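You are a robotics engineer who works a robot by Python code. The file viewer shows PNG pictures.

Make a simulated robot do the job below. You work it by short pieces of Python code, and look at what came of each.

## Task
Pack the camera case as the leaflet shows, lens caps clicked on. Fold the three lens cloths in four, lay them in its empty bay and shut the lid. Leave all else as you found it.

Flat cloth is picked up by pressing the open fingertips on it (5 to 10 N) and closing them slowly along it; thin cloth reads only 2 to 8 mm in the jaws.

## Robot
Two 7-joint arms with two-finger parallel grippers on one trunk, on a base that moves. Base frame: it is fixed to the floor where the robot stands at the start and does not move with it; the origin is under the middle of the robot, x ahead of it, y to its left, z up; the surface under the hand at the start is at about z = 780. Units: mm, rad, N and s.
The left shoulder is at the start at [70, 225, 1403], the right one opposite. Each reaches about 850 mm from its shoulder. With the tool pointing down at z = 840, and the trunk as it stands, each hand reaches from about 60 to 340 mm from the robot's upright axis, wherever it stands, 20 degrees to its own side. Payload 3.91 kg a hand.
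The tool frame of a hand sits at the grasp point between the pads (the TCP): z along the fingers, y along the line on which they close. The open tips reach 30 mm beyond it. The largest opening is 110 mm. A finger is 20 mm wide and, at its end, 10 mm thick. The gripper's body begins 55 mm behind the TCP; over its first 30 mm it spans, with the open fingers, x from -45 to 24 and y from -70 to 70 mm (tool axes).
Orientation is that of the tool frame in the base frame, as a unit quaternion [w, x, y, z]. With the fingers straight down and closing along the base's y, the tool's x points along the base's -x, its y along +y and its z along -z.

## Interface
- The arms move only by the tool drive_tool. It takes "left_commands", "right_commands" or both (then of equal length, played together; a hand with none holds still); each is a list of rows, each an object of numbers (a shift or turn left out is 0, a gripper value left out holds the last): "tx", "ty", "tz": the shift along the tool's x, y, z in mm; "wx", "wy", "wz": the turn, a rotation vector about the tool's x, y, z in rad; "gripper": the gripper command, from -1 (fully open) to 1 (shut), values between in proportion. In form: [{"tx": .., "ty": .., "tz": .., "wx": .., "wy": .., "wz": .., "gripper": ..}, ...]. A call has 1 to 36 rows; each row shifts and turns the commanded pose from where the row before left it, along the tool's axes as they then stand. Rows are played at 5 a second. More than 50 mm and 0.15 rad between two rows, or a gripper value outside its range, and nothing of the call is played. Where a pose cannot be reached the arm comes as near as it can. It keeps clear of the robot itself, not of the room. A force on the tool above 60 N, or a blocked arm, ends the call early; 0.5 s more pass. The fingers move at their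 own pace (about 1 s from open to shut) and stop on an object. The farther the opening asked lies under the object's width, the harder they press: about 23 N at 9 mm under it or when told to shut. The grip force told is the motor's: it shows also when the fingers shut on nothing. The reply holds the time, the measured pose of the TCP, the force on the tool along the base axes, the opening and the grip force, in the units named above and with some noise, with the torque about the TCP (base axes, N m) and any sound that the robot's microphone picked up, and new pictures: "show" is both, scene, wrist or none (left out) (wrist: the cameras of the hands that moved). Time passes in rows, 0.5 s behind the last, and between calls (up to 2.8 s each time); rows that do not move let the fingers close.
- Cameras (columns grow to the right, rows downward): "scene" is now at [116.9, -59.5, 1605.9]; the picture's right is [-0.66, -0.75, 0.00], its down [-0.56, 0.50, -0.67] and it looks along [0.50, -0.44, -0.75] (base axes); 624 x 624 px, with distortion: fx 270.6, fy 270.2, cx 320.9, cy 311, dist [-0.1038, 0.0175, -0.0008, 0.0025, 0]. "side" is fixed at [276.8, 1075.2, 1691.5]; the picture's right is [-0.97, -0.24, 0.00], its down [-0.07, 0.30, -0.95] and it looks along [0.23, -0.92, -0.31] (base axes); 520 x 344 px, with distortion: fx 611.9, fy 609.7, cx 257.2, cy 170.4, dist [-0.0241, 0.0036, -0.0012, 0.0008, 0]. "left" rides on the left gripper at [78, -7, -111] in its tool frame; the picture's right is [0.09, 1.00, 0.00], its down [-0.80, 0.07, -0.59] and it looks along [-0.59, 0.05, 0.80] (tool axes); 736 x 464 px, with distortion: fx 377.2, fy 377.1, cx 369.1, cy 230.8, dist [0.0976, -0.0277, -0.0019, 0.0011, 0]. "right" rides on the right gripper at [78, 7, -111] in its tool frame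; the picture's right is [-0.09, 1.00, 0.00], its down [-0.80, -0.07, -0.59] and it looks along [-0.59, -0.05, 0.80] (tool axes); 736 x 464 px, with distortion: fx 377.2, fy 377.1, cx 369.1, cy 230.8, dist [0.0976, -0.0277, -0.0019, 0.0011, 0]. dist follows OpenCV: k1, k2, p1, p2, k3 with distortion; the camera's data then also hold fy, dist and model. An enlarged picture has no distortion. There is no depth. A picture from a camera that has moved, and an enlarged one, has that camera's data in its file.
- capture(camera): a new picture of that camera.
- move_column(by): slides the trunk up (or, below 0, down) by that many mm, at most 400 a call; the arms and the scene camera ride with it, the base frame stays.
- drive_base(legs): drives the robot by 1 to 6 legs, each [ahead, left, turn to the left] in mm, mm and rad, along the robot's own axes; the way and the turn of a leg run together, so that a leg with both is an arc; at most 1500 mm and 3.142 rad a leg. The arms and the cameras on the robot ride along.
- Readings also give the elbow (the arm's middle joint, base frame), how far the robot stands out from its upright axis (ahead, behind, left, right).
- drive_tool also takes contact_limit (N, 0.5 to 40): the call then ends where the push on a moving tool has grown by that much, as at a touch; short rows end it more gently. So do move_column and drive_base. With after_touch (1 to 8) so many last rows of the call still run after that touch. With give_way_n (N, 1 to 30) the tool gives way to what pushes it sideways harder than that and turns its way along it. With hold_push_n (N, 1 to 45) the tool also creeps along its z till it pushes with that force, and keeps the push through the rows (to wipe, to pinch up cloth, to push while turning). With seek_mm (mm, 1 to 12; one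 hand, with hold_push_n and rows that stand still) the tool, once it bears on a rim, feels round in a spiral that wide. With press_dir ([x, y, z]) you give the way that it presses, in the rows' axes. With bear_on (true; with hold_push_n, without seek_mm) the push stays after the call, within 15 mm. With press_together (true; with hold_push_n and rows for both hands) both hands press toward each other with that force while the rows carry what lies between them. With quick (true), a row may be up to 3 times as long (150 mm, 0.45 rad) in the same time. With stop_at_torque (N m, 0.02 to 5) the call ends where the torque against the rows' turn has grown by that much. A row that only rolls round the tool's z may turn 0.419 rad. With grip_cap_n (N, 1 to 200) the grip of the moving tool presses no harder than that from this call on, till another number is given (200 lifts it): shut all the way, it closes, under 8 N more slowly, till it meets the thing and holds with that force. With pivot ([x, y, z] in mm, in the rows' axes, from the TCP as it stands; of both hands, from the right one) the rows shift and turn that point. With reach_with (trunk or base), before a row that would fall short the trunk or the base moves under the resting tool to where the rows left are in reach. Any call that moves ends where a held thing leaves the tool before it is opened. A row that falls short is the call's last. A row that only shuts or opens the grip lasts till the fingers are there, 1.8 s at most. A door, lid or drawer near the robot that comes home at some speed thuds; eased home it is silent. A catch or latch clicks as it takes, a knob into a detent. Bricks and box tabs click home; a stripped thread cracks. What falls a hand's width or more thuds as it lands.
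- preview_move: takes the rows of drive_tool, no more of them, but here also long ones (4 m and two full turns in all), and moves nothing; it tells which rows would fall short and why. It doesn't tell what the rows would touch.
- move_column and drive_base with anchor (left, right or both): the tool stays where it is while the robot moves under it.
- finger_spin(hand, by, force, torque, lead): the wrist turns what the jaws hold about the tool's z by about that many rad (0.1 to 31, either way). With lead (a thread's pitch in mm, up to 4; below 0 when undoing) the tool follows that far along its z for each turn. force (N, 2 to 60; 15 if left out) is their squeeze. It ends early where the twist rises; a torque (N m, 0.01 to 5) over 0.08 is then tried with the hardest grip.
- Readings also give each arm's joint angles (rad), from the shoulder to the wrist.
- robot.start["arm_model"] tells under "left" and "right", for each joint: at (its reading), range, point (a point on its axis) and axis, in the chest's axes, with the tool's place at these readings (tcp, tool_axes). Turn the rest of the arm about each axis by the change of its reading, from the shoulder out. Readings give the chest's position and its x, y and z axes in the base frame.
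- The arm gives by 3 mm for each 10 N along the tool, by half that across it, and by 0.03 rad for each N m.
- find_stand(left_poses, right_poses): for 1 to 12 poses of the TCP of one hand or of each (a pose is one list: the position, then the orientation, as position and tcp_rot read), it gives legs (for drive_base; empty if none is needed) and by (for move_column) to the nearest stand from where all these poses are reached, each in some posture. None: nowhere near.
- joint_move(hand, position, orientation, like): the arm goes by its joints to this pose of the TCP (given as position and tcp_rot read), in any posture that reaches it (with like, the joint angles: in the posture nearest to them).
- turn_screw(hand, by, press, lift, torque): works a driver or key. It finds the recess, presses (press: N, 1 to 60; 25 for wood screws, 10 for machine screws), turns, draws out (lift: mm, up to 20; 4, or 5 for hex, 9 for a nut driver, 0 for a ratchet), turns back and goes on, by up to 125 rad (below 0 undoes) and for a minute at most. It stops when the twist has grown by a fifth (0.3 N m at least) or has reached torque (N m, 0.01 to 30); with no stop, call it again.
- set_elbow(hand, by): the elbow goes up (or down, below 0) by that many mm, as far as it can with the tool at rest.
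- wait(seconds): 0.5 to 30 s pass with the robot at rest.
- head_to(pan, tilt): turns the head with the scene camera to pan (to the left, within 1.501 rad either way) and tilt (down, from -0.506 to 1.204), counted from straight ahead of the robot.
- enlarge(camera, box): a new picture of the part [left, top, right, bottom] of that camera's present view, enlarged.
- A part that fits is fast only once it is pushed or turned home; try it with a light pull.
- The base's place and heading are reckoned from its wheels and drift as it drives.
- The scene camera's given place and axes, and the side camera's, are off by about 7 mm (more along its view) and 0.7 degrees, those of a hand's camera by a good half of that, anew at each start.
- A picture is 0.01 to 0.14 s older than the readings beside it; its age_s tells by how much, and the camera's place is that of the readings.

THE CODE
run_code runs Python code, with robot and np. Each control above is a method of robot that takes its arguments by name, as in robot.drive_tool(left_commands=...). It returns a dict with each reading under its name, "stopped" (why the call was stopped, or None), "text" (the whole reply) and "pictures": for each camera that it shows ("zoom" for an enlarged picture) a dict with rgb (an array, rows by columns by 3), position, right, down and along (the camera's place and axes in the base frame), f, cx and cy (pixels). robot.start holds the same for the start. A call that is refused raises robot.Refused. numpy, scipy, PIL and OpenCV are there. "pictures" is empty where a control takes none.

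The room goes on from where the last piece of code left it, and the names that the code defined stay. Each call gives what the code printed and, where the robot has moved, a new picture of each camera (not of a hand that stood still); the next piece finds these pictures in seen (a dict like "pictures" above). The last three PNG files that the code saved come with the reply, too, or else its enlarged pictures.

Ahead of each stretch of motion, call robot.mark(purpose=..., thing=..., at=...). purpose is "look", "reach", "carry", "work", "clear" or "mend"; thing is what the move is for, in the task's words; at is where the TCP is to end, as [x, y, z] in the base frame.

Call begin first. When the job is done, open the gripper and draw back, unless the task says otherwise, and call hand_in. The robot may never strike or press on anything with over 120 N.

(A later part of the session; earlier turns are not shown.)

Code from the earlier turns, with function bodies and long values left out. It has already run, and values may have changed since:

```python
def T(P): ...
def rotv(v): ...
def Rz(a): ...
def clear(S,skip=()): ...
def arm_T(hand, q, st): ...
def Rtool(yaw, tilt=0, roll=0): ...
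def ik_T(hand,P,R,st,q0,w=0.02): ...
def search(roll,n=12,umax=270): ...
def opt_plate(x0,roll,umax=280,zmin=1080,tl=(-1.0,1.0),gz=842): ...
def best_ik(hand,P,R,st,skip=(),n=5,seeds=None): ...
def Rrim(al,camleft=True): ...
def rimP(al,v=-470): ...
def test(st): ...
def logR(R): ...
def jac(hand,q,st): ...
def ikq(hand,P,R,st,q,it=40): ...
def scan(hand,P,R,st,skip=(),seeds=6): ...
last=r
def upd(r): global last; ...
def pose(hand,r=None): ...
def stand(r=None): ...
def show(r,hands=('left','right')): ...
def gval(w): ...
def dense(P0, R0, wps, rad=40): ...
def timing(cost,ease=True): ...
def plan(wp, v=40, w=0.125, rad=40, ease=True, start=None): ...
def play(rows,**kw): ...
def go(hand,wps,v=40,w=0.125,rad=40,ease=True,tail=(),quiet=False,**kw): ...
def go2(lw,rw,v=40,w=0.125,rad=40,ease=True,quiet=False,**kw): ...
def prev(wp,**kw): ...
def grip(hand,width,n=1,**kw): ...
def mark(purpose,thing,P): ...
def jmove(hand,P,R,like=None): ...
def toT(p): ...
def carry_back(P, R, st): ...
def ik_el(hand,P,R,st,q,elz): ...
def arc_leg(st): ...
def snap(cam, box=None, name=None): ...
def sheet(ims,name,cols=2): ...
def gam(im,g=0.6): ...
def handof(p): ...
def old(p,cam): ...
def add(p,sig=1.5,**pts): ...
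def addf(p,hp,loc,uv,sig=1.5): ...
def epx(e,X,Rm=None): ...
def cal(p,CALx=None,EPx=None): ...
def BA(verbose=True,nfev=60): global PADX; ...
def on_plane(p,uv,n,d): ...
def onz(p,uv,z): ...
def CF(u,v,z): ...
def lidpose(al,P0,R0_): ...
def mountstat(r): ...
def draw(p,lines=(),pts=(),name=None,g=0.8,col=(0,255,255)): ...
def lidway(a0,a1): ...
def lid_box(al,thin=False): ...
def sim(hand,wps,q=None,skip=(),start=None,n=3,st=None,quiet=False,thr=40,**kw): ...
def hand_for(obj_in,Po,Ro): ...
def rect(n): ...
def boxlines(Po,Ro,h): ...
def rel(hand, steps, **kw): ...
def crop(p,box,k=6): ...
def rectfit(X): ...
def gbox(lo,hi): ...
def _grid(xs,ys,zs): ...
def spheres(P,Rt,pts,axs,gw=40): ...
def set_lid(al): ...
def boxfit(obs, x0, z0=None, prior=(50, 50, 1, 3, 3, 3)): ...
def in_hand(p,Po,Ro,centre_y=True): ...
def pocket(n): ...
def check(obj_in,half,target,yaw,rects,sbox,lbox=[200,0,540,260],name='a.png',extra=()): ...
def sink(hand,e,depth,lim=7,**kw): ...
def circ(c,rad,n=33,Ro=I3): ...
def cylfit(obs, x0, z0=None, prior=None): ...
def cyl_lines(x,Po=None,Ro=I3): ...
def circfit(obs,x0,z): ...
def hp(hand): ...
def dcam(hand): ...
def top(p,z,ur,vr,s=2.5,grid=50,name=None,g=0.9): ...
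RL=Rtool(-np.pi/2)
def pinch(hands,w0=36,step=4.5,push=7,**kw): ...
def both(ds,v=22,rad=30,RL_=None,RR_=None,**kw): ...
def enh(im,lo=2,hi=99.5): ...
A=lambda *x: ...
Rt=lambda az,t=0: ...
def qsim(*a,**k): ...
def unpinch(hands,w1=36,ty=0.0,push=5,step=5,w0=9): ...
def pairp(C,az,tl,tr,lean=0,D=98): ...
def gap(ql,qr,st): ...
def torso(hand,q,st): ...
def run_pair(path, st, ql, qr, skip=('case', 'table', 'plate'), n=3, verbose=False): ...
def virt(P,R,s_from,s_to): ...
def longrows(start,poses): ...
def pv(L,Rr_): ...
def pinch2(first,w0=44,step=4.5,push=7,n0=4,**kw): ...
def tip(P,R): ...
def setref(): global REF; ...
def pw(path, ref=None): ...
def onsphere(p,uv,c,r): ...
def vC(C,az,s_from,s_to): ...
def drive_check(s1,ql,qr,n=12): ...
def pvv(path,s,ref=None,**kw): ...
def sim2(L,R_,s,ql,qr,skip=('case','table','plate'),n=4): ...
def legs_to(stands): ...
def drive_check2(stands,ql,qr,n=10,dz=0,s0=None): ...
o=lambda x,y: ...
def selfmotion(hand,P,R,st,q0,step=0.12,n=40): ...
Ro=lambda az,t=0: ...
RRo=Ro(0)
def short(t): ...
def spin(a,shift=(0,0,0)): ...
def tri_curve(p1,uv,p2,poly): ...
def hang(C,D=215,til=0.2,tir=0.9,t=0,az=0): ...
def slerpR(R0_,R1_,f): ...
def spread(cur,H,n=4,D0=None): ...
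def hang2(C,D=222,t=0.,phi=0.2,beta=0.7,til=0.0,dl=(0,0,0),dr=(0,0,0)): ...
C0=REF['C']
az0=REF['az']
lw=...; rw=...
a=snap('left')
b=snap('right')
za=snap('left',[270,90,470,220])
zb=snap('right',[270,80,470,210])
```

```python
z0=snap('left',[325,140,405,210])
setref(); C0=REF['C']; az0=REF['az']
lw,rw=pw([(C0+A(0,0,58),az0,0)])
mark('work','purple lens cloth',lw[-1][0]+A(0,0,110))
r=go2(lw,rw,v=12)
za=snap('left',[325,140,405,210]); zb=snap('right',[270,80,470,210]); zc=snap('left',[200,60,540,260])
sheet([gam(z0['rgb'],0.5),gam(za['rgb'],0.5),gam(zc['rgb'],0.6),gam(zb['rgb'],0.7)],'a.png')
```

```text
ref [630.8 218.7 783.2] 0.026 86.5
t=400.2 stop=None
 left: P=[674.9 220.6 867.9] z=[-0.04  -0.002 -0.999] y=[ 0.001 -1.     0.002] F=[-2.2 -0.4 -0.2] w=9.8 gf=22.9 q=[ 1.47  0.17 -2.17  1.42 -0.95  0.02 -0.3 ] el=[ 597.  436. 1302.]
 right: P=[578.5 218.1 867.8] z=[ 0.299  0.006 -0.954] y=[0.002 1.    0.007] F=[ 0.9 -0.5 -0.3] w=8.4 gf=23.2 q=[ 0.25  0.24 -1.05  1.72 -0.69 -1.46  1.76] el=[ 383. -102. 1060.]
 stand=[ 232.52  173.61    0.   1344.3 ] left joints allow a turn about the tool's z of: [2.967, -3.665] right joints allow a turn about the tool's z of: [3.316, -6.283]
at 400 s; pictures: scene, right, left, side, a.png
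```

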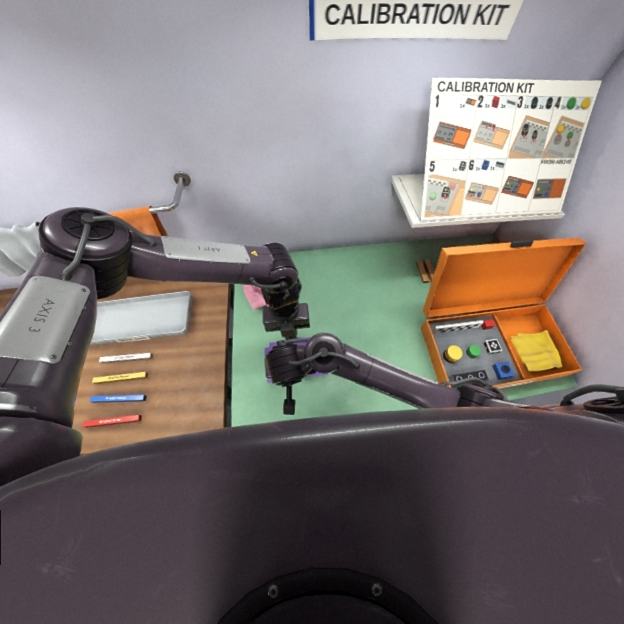

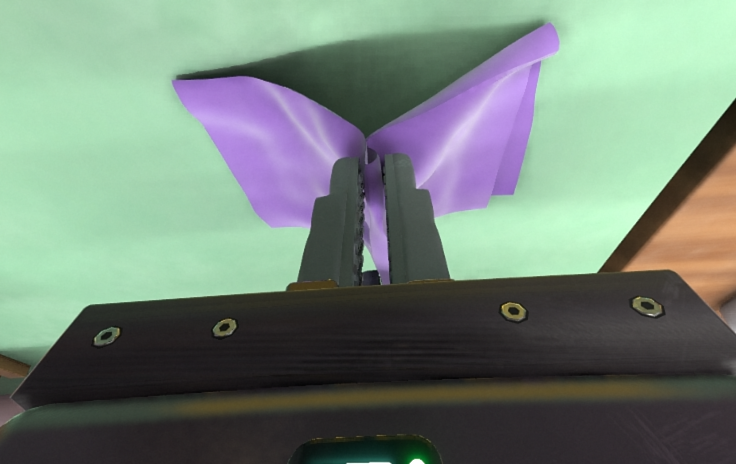

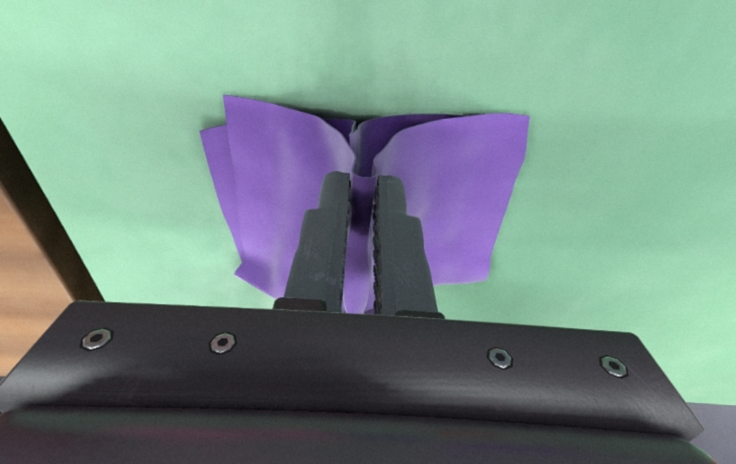

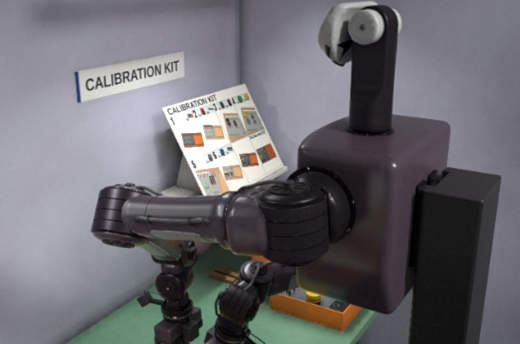

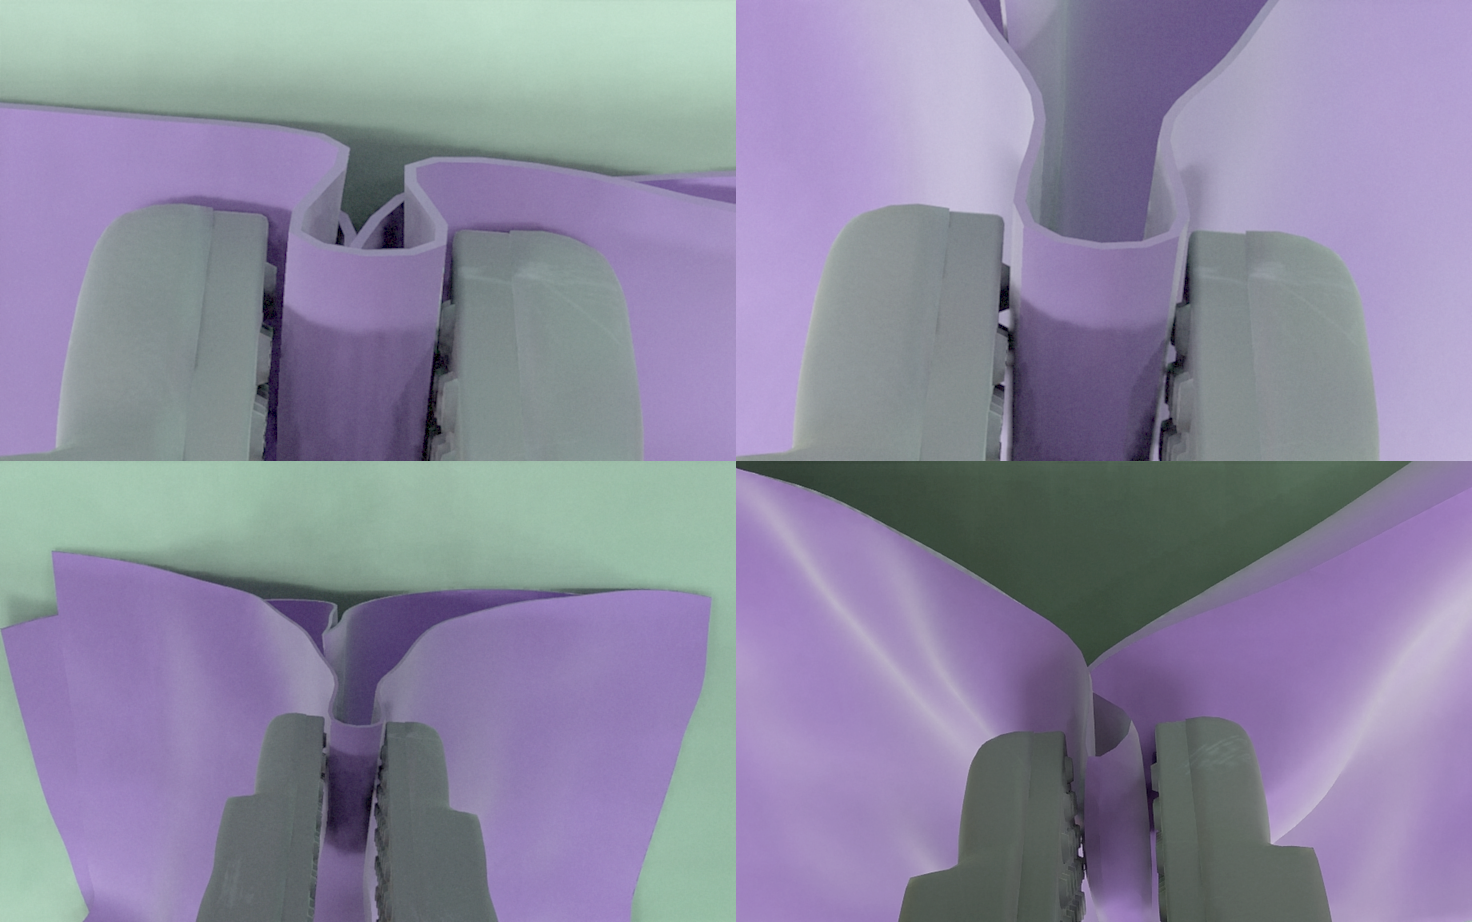

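```python
mark('mend','purple lens cloth',(676,220,813))
lw,rw=pw([(C0+A(0,0,5),az0,0)]); r=go2(lw,rw,v=10)
a=snap('left'); b=snap('right')
zc=snap('left',[200,60,540,260]); zb=snap('right',[200,60,540,260])
sheet([gam(zc['rgb'],0.7),gam(zb['rgb'],0.7),top(a,783,(540,720),(60,360),s=2.4,grid=25,g=0.7),top(b,783,(540,720),(60,360),s=2.4,grid=25,g=0.7)],'a.png')
```

```text
t=401.9 stop=None
 left: P=[675.  220.1 816.9] z=[-0.042 -0.001 -0.999] y=[ 0.001 -1.     0.001] F=[-2.6 -0.8  0.3] w=9.8 gf=22.1 q=[ 1.35  0.11 -2.22  1.26 -0.88  0.02 -0.35] el=[ 591.  418. 1268.]
 right: P=[578.9 216.5 817.7] z=[ 0.299  0.004 -0.954] y=[0.006 1.    0.006] F=[ 0.  -0.7 -0.3] w=8.4 gf=23.3 q=[ 0.37  0.27 -1.25  1.58 -0.58 -1.3   1.83] el=[ 414. -111. 1074.]
 stand=[ 232.52  173.61    0.   1345.4 ] left joints allow a turn about the tool's z of: [2.793, -5.585] right joints allow a turn about the tool's z of: [3.142, -5.061]
at 402 s; pictures: scene, right, left, side, a.png
```

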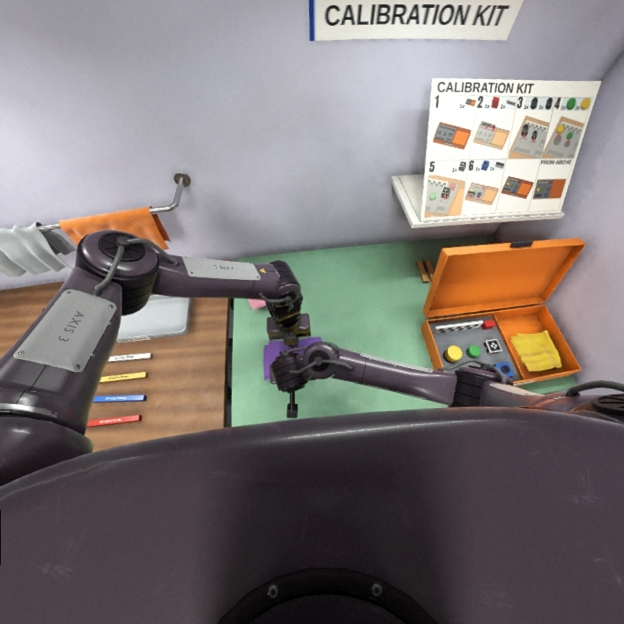

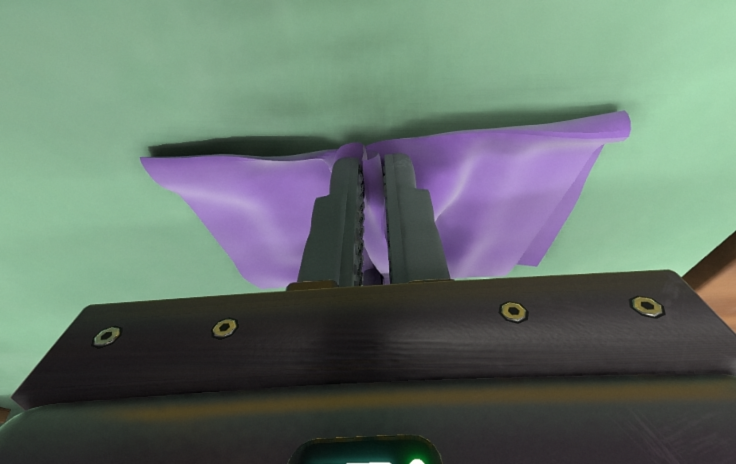

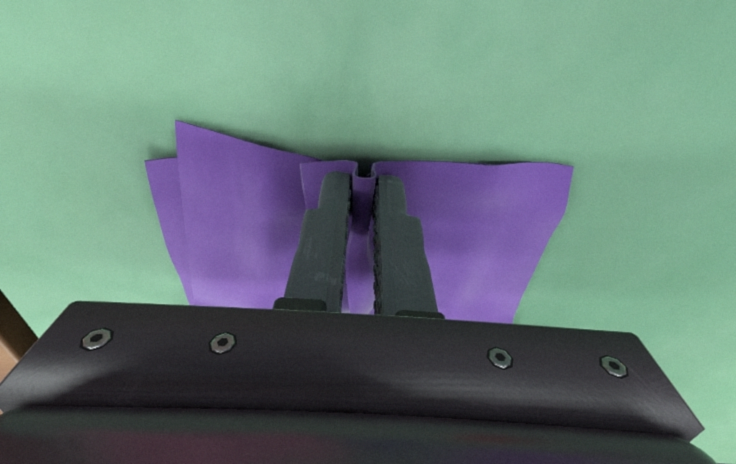

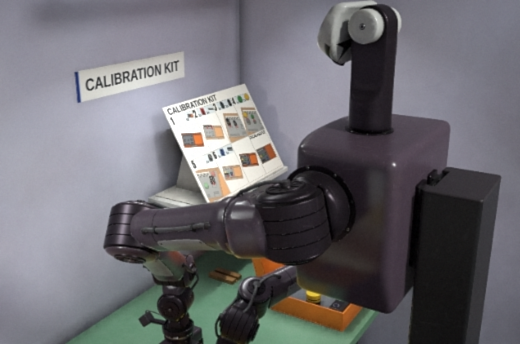

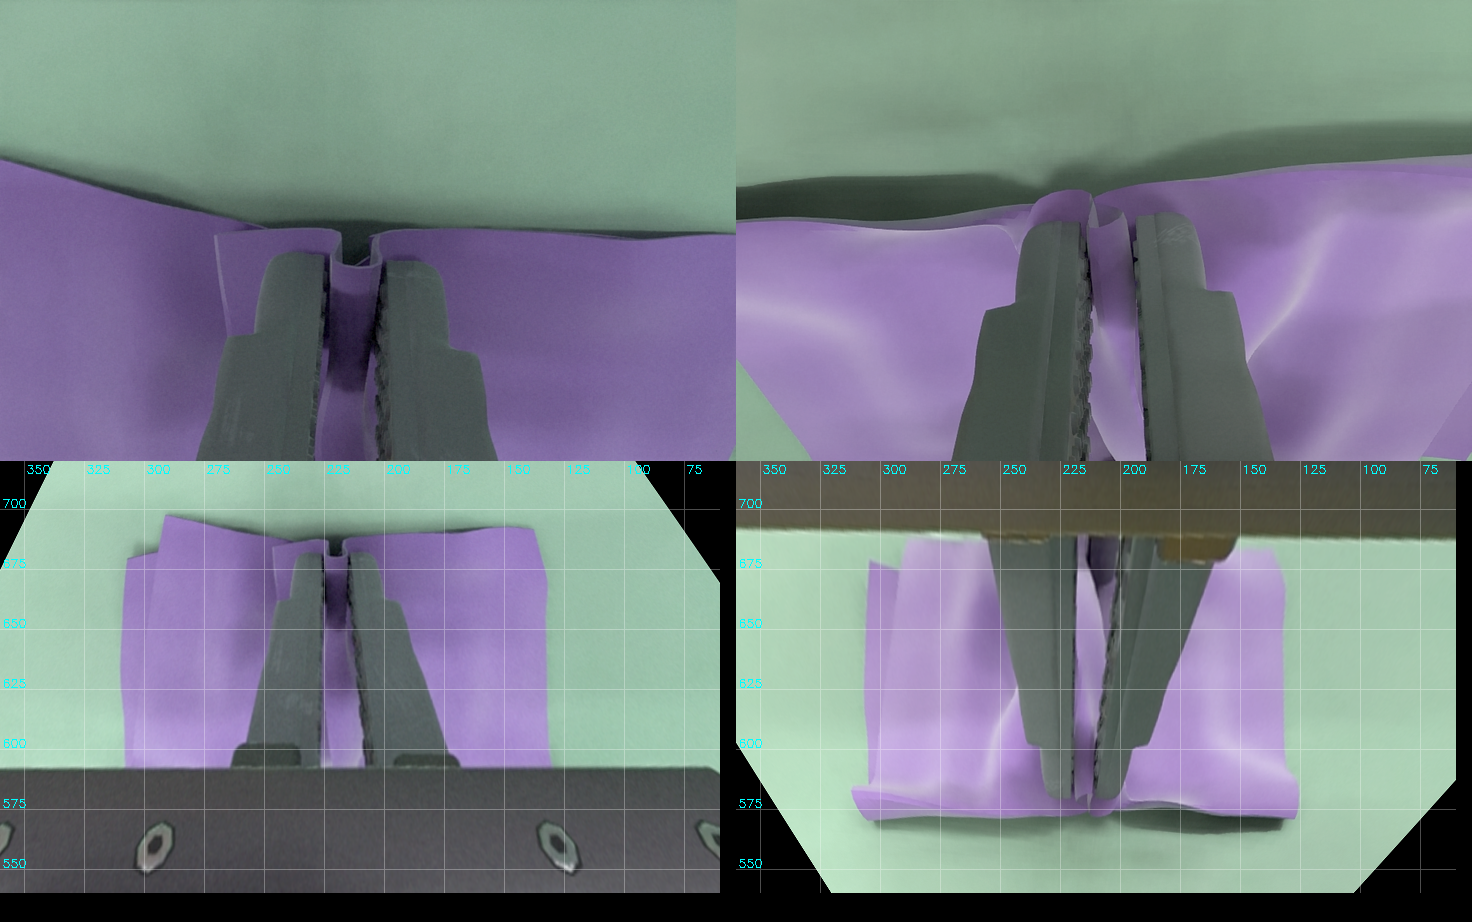

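```python
P1,R1=pose('left'); P2,R2=pose('right')
PL=A(631,279,816); PR=A(631,148,816); RLs=rotv([-0.1,0,0])@RL; RRs=rotv([0.1,0,0])@RRo
mark('mend','purple lens cloth',PL)
rows=[dict(gripper=gval(22)),{}]; r=upd(robot.drive_tool(left_commands=rows,right_commands=rows))
lw=[(P1+A(0,0,35),R1),(A(672,275,860),Rtool(-2.35),80),(PL+A(0,8,30),RLs),(PL+A(0,3,0),RLs)]
rw=[(P2+A(-5,0,35),R2),(A(585,155,860),slerpR(R2,RRs,0.5),80),(PR+A(0,-8,30),RRs),(PR-A(0,3,0),RRs)]
prev({'left':lw,'right':rw},v=25,w=0.135,rad=20)
print(sim2(lw,rw,stand(),np.array(last['left_joint angles']),np.array(last['right_joint angles']),skip=('plate','table')))
```

```text
16 rows: every row is in reach
{'jm': 0.08, 'err': 0, 'lelv': 420, 'lq4': 1.55, 'relv': -145, 'rq4': 1.35}
at 403 s; pictures: scene, right, left, side
```

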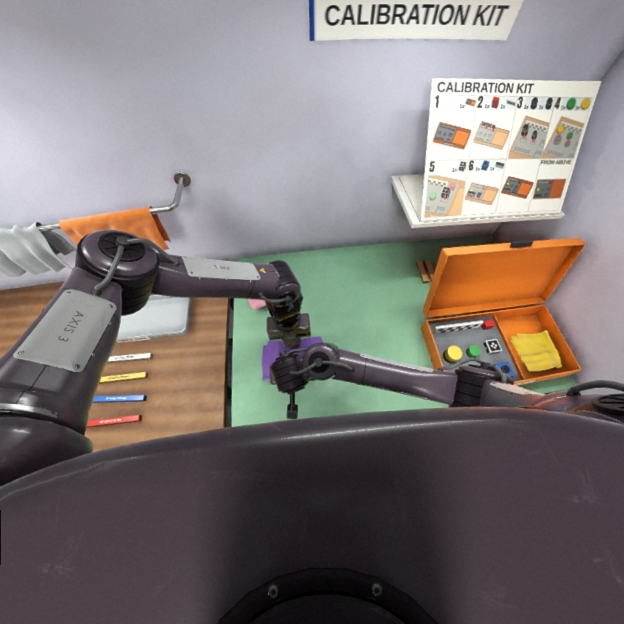

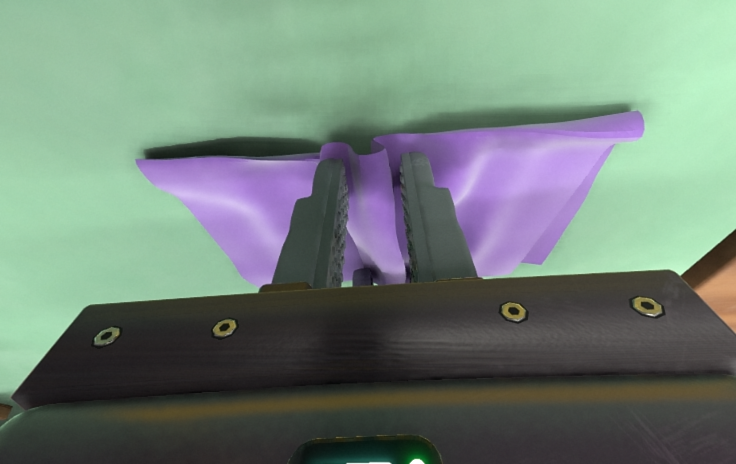

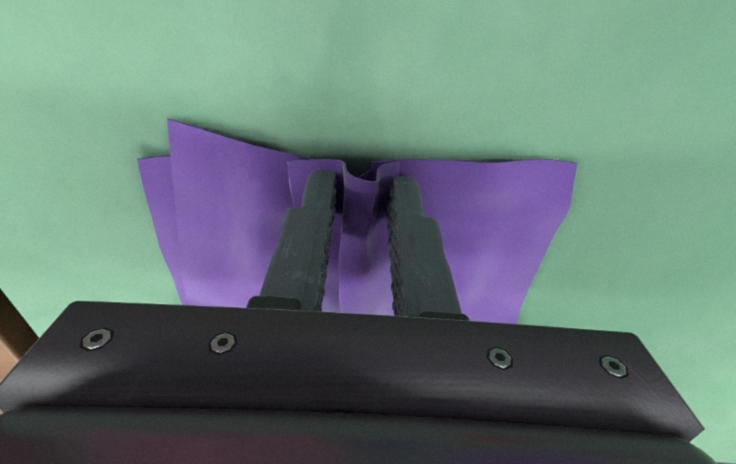

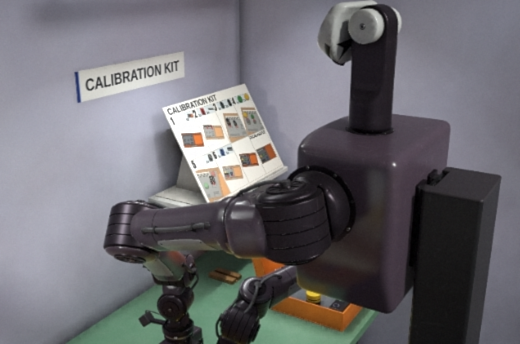

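```python
show(last)
ps=snap('scene',[225,300,365,410],'z.png')
pl=snap('left',None,'l.png'); pr=snap('right',None,'r.png')
```

```text
t=402.9 stop=None
 left: P=[674.9 220.2 817.1] z=[-0.042 -0.003 -0.999] y=[-0.001 -1.     0.003] F=[-2.7 -1.  -0.1] w=22.0 gf=0.0 q=[ 1.35  0.11 -2.22  1.26 -0.88  0.02 -0.35] el=[ 591.  418. 1268.]
 right: P=[578.4 216.6 817.9] z=[ 0.307  0.003 -0.952] y=[0.004 1.    0.005] F=[-0.5 -0.7 -0.4] w=21.3 gf=0.0 q=[ 0.38  0.27 -1.26  1.59 -0.57 -1.3   1.83] el=[ 415. -112. 1075.]
 stand=[ 232.52  173.61    0.   1345.4 ] left joints allow a turn about the tool's z of: [2.793, -5.585] right joints allow a turn about the tool's z of: [3.142, -5.061]
at 403 s; pictures: z.png, l.png, r.png
```

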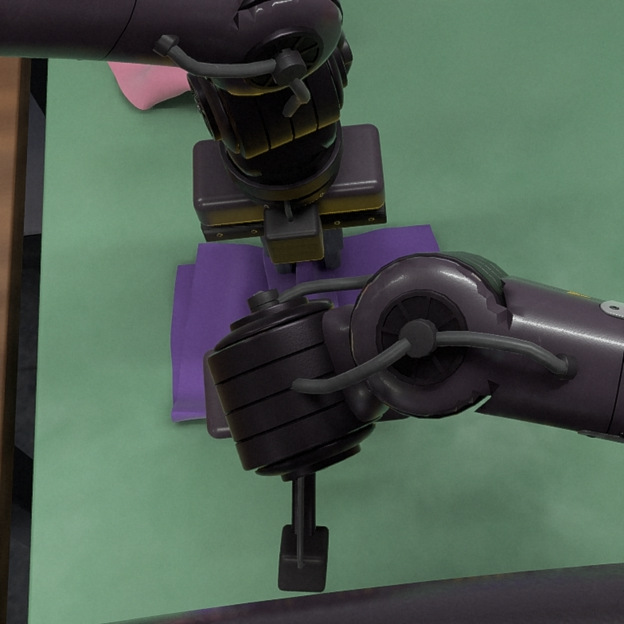

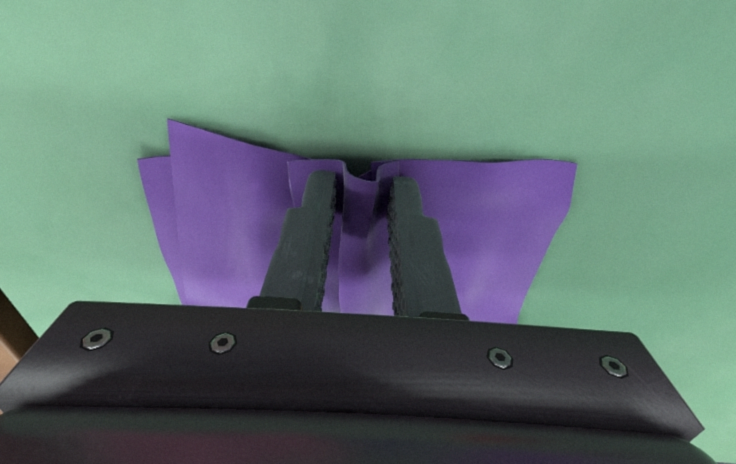

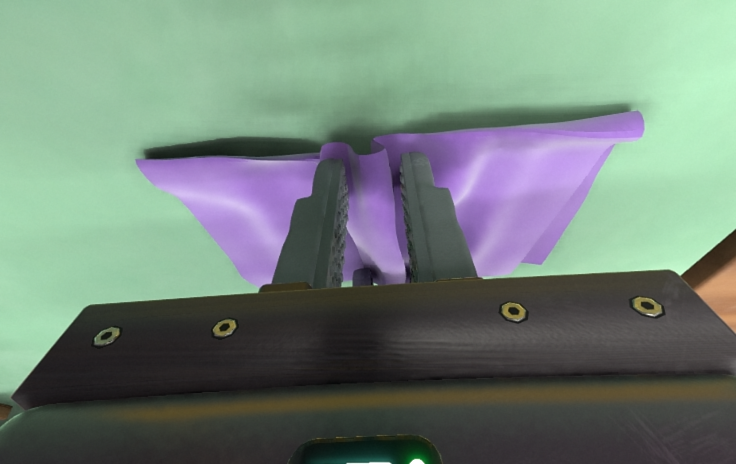

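```python
print(pv(lw,rw)[:300])
mark('mend','purple lens cloth',(631,282,816))
r=go2(lw,rw,v=25,w=0.135,rad=20)
ps=snap('scene',[225,300,365,410],'z.png')
```

```text
Traceback (most recent call last):
  File "code196", line 1, in <module>
    print(pv(lw,rw)[:300])
          ~~^^^^^^^
  File "code112", line 11, in pv
    r=robot.preview_move(left_commands=longrows(pose('left'),L),right_commands=longrows(pose('right'),Rr_)); return r['text']
                                       ~~~~~~~~^^^^^^^^^^^^^^^^
  File "code112", line 7, in longrows
    for P,Rn in poses:
        ^^^^
ValueError: too many values to unpack (expected 2)
at 403 s; pictures: none, as the robot has not moved
```

```python
print(pv([x[:2] for x in lw],[x[:2] for x in rw])[:300])
mark('mend','purple lens cloth',(631,282,816))
r=go2(lw,rw,v=25,w=0.135,rad=20)
ps=snap('scene',[225,300,365,410],'z.png')
```

```text
every row is in reach
t=406.6 stop=None
 left: P=[630.7 281.7 815.5] z=[-0.005 -0.098 -0.995] y=[ 1.     0.003 -0.005] F=[-2.1 -0.  -0.2] w=80.1 gf=0.1 q=[ 1.16  0.53 -1.93  1.56 -0.9  -0.29  0.97] el=[ 543.  536. 1232.]
 right: P=[632.  145.1 815.8] z=[-0.007  0.096 -0.995] y=[-1.    -0.003  0.006] F=[ 0.4  0.5 -0.2] w=80.1 gf=0.1 q=[ 0.64  0.34 -1.16  1.36 -1.24 -0.76  0.66] el=[ 479. -131. 1118.]
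 stand=[ 232.52  173.61    0.   1345.  ] left joints allow a turn about the tool's z of: [4.363, -5.061] right joints allow a turn about the tool's z of: [4.712, -4.538]
at 407 s; pictures: scene, right, left, side, z.png
```

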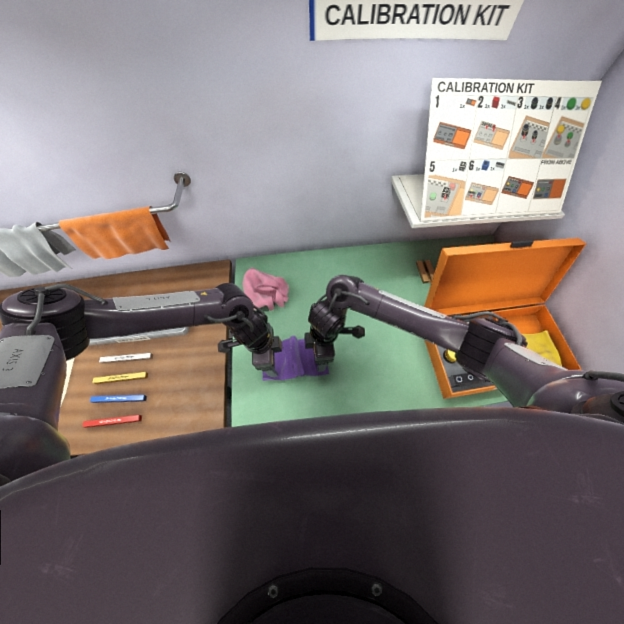

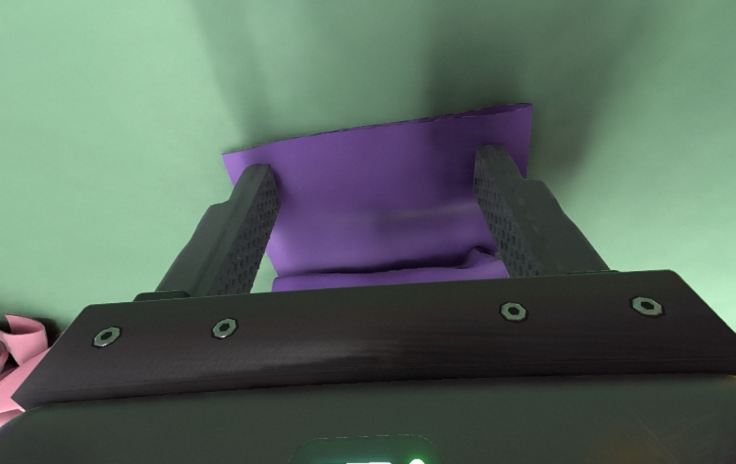

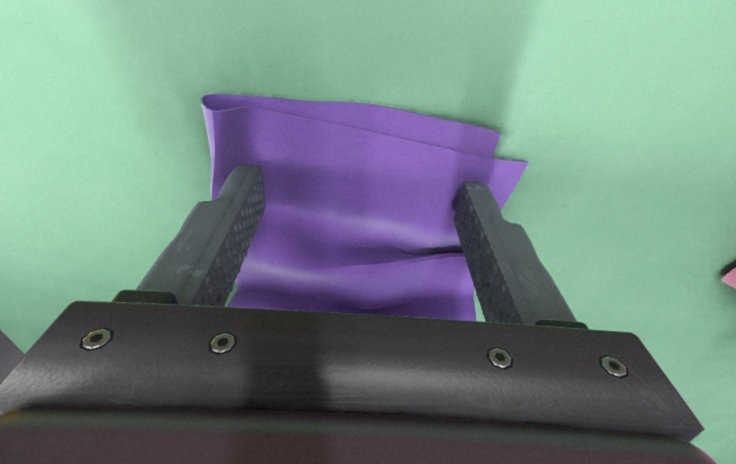

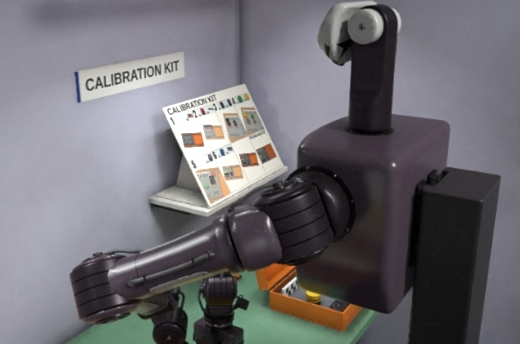

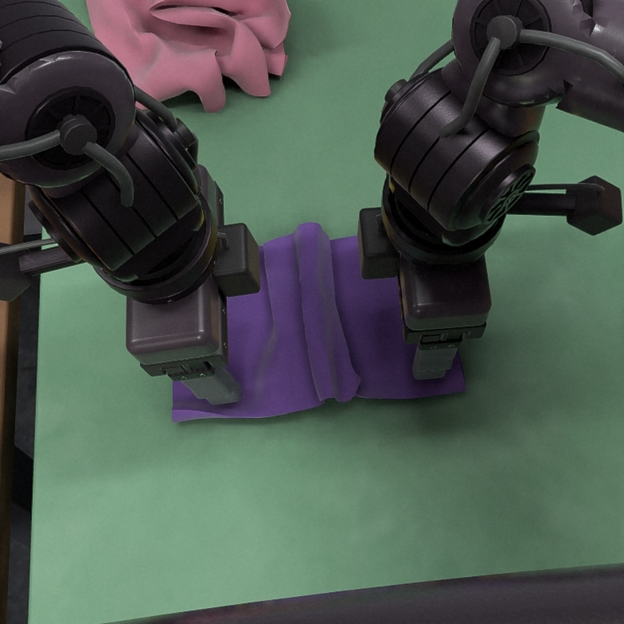

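```python
mark('mend','purple lens cloth',(631,318,812))
cm={}
for h,sg in (('left',1),('right',-1)):
    P,R=pose(h); d0=R.T@A(0,0,-2.5); d=R.T@A(0,sg*6,0)
    row=lambda d:dict(tx=float(d[0]),ty=float(d[1]),tz=float(d[2]))
    cm[h+'_commands']=[row(d0),{},{}]+[row(d*0.5)]+[row(d)]*5+[row(d*0.5)]
r=upd(robot.drive_tool(**cm,hold_push_n=4)); show(r)
ps=snap('scene',[225,300,365,410],'z.png')
```

```text
t=409.1 stop=None
 left: P=[631.4 316.  812.4] z=[ 0.002 -0.105 -0.994] y=[1.    0.006 0.002] F=[-1.7 -3.6  5.8] w=80.1 gf=0.0 q=[ 1.16  0.62 -1.94  1.58 -0.86 -0.28  0.89] el=[ 530.  560. 1237.]
 right: P=[631.8 112.  812.6] z=[-0.002  0.103 -0.995] y=[-1.    -0.003  0.002] F=[-0.5  5.9  7.2] w=80.1 gf=0.0 q=[ 0.62  0.43 -1.15  1.42 -1.22 -0.72  0.61] el=[ 470. -158. 1122.]
 stand=[ 232.52  173.61    0.   1345.1 ] left joints allow a turn about the tool's z of: [4.189, -5.061] right joints allow a turn about the tool's z of: [4.712, -4.363]
at 409 s; pictures: scene, right, left, side, z.png
```

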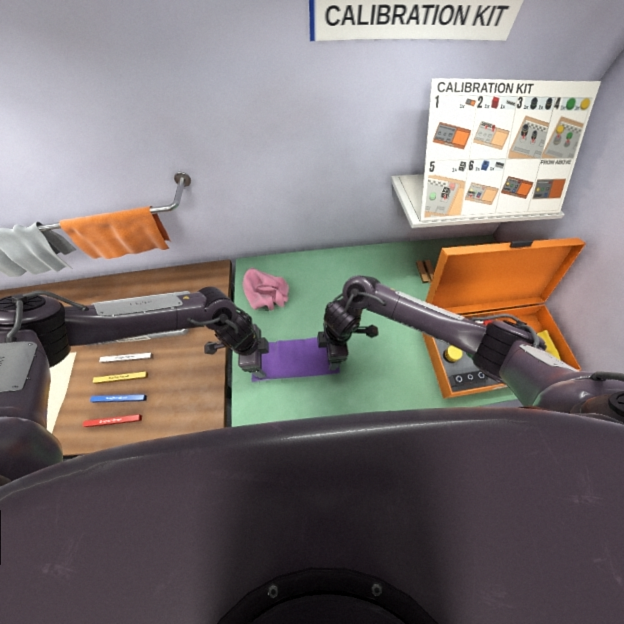

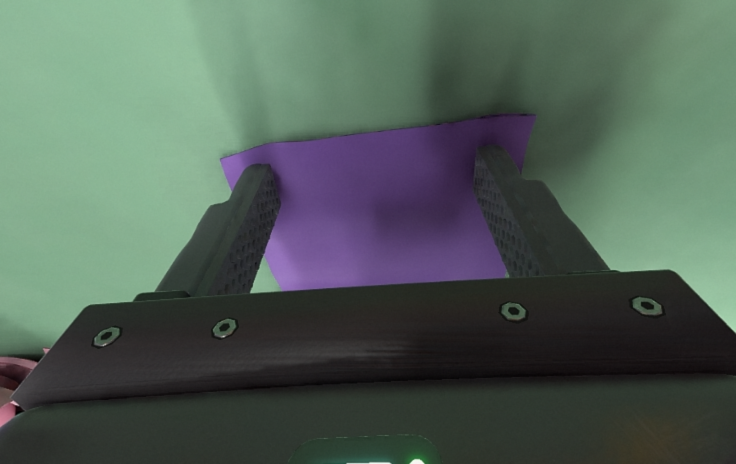

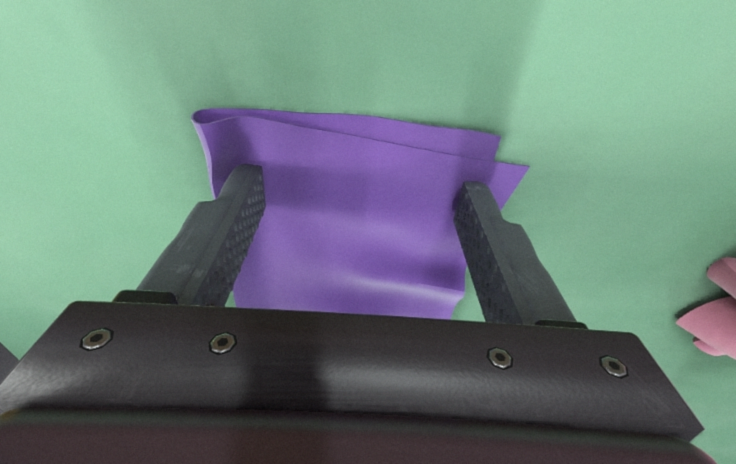

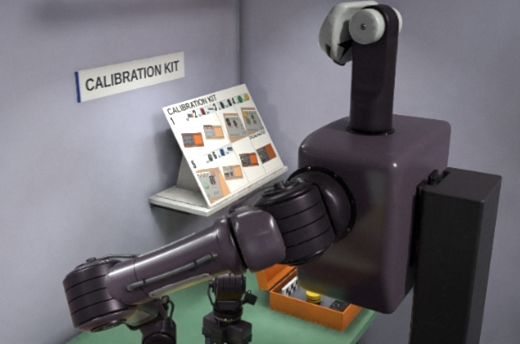

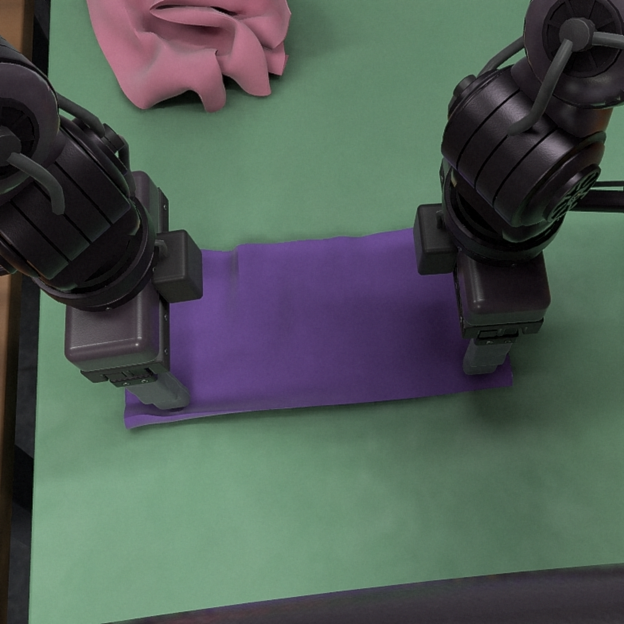

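```python
pl=snap('left'); pr=snap('right')
print('left cam:',[onz(cal(pl),uv,z).round() for uv,z in (((193,117),792),((500,134),782),((529,166),785))])
print('right cam:',[onz(cal(pr),uv,z).round() for uv,z in (((220,159),783),((535,116),786))])
top(ps,784,(530,740),(60,380),s=3,grid=50,name='t.png')
```

```text
left cam: [array([579., 351., 792.]), array([680., 350., 782.]), array([693., 340., 785.])]
right cam: [array([689., 101., 783.]), array([578.,  93., 786.])]
at 409 s; pictures: t.png
```

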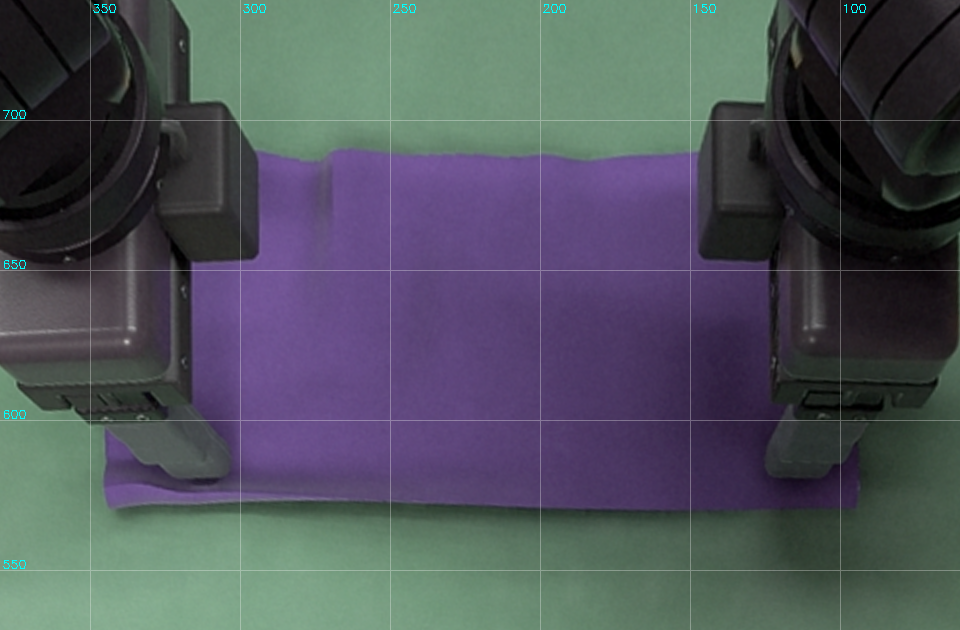

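```python
(Pl1,Rl1),(Pr1,Rr1)=pairp((630.5,221.5,787.5),0,0.05,0.3,D=92)
Pl,Rl=pose('left'); Pr,Rr=pose('right')
lw=[(Pl+A(0,0,28),Rl),(A(672,280,856),slerpR(Rl,Rl1,0.5),37.5),(Pl1+A(0,0,28),Rl1),(Pl1,Rl1)]
rw=[(Pr+A(0,0,28),Rr),(A(585,152,856),slerpR(Rr,Rr1,0.5),37.5),(Pr1+A(0,0,28),Rr1),(Pr1,Rr1)]
print(slerpR(Rl,Rl1,0.5).round(2),slerpR(Rr,Rr1,0.5).round(2))
print(pv([x[:2] for x in lw],[x[:2] for x in rw])[:300])
rows,_=plan({'left':lw,'right':rw},25,0.135,20); print(len(rows['left']))
print(robot.preview_move(**{h+'_commands':x[:36] for h,x in rows.items()})['text'][:300])
```

```text
[[ 0.7   0.71 -0.05]
 [ 0.71 -0.7  -0.06]
 [-0.08  0.01 -1.  ]] [[-0.69 -0.71  0.17]
 [-0.7   0.71  0.11]
 [-0.2  -0.04 -0.98]]
every row is in reach
16
every row is in reach
at 409 s; pictures: scene, side
```

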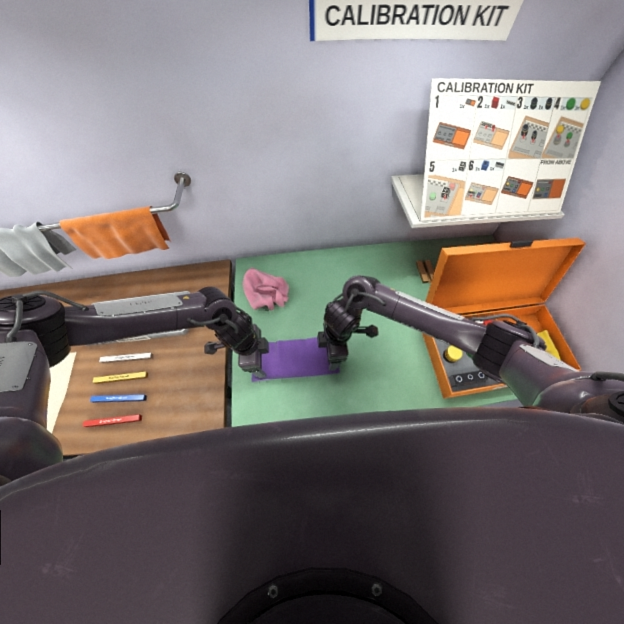

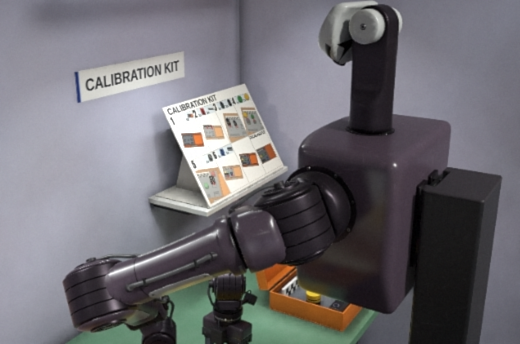

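```python
mark('reach','purple lens cloth',Pl1)
r=go2(lw,rw,v=25,w=0.135,rad=20)
ps=snap('scene',[225,300,365,410],'z.png')
```

```text
t=412.8 stop=None
 left: P=[676.3 222.8 813.9] z=[-0.055  0.014 -0.998] y=[-0.006 -1.    -0.014] F=[-1.2  0.   0.6] w=37.8 gf=0.0 q=[ 1.34  0.1  -2.22  1.23 -0.9   0.03 -0.37] el=[ 590.  414. 1266.]
 right: P=[575.7 219.1 813.1] z=[ 0.289 -0.001 -0.957] y=[ 0.001  1.    -0.001] F=[1.6 1.2 2. ] w=37.4 gf=0.1 q=[ 0.38  0.26 -1.25  1.56 -0.6  -1.3   1.84] el=[ 414. -107. 1073.]
 stand=[ 232.52  173.61    0.   1345.1 ] left joints allow a turn about the tool's z of: [2.793, -5.585] right joints allow a turn about the tool's z of: [3.142, -4.887]
at 413 s; pictures: scene, right, left, side, z.png
```

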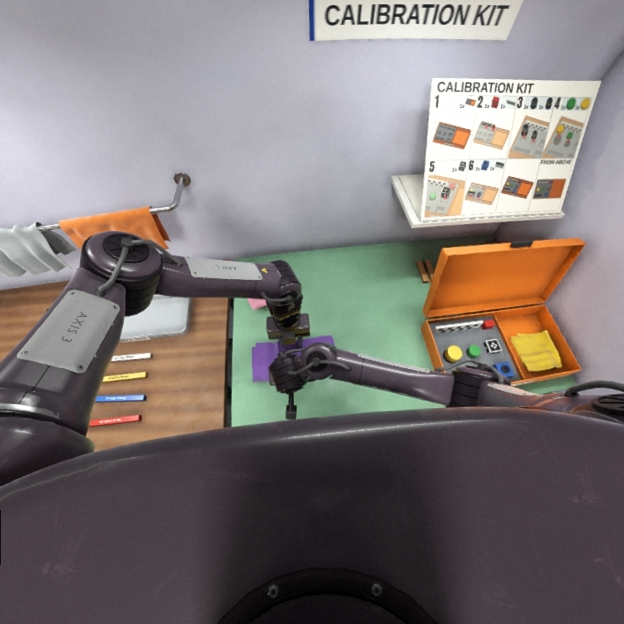

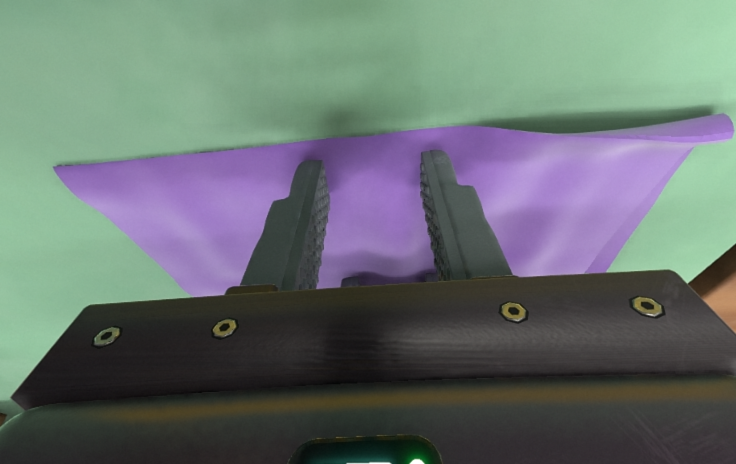

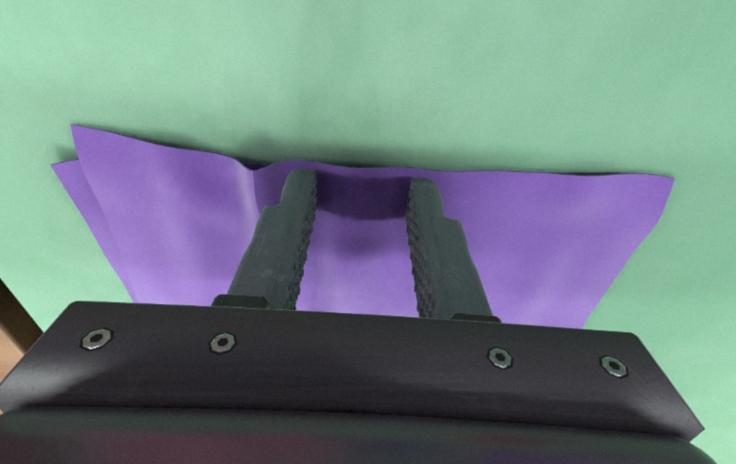

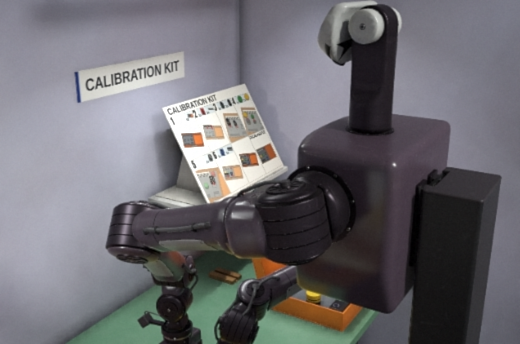

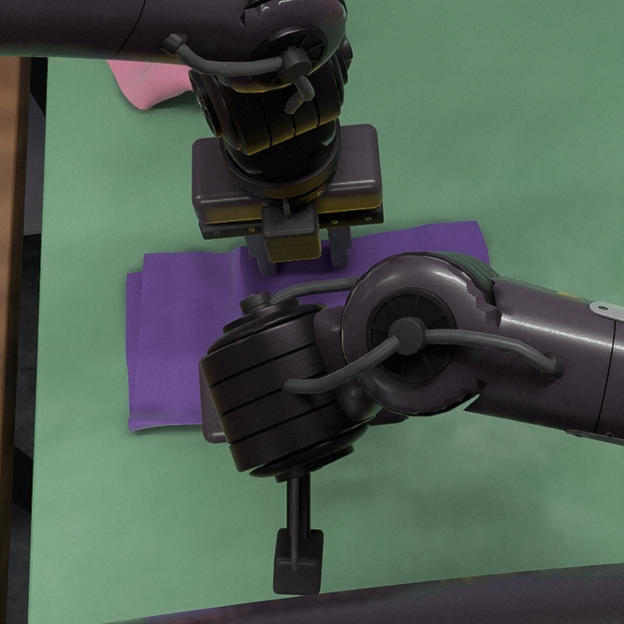

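```python
pl=snap('left'); pr=snap('right')
print('left cam:',[onz(cal(pl),uv,z).round() for uv,z in (((72,125),786),((51,164),782),((675,178),783),((360,166),785))], tip(*pose('left')).round(1))
print('right cam:',[onz(cal(pr),uv,z).round() for uv,z in (((54,167),784),((733,127),792),((380,134),784))], tip(*pose('right')).round(1))
a=snap('left',[230,110,500,280]); b=snap('right',[230,100,500,270]); sheet([gam(a['rgb'],0.7),gam(b['rgb'],0.9)],'s.png')
```

```text
left cam: [array([702., 321., 786.]), array([683., 338., 782.]), array([698., 108., 783.]), array([695., 223., 785.])] [674.6 223.2 783.9]
right cam: [array([568., 102., 784.]), array([568., 327., 792.]), array([563., 220., 784.])] [584.4 219.  784.4]
at 413 s; pictures: s.png
```

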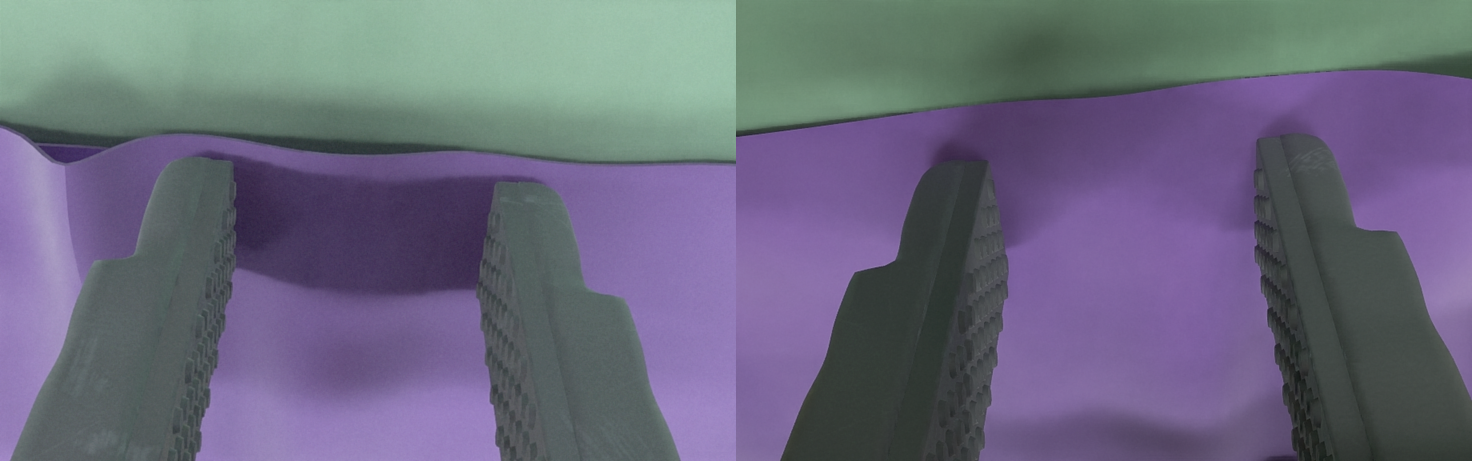

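```python
mark('work','purple lens cloth',pose('left')[0])
r=pinch2({'left':(-2,0,-1),'right':(0,0,-0.5)},w0=37.5,step=4)
a=snap('left',[230,80,500,250]); b=snap('right',[230,80,500,250]); sheet([gam(a['rgb'],0.7),gam(b['rgb'],0.9)],'s.png')
```

```text
t=420.7 stop=None
 left: P=[675.  222.7 812.2] z=[-0.047  0.005 -0.999] y=[-0.003 -1.    -0.005] F=[-2.1  0.6  6.7] w=6.3 gf=4.8 q=[ 1.34  0.1  -2.22  1.24 -0.88  0.02 -0.37] el=[ 589.  416. 1264.]
 right: P=[576.5 220.4 813. ] z=[ 0.295 -0.004 -0.956] y=[ 0.003  1.    -0.004] F=[0.3 1.3 7.2] w=4.5 gf=2.7 q=[ 0.38  0.25 -1.26  1.55 -0.58 -1.3   1.84] el=[ 415. -105. 1073.]
 stand=[ 232.52  173.61    0.   1345.1 ] left joints allow a turn about the tool's z of: [2.793, -5.585] right joints allow a turn about the tool's z of: [2.967, -4.887]
at 421 s; pictures: scene, right, left, side, s.png
```

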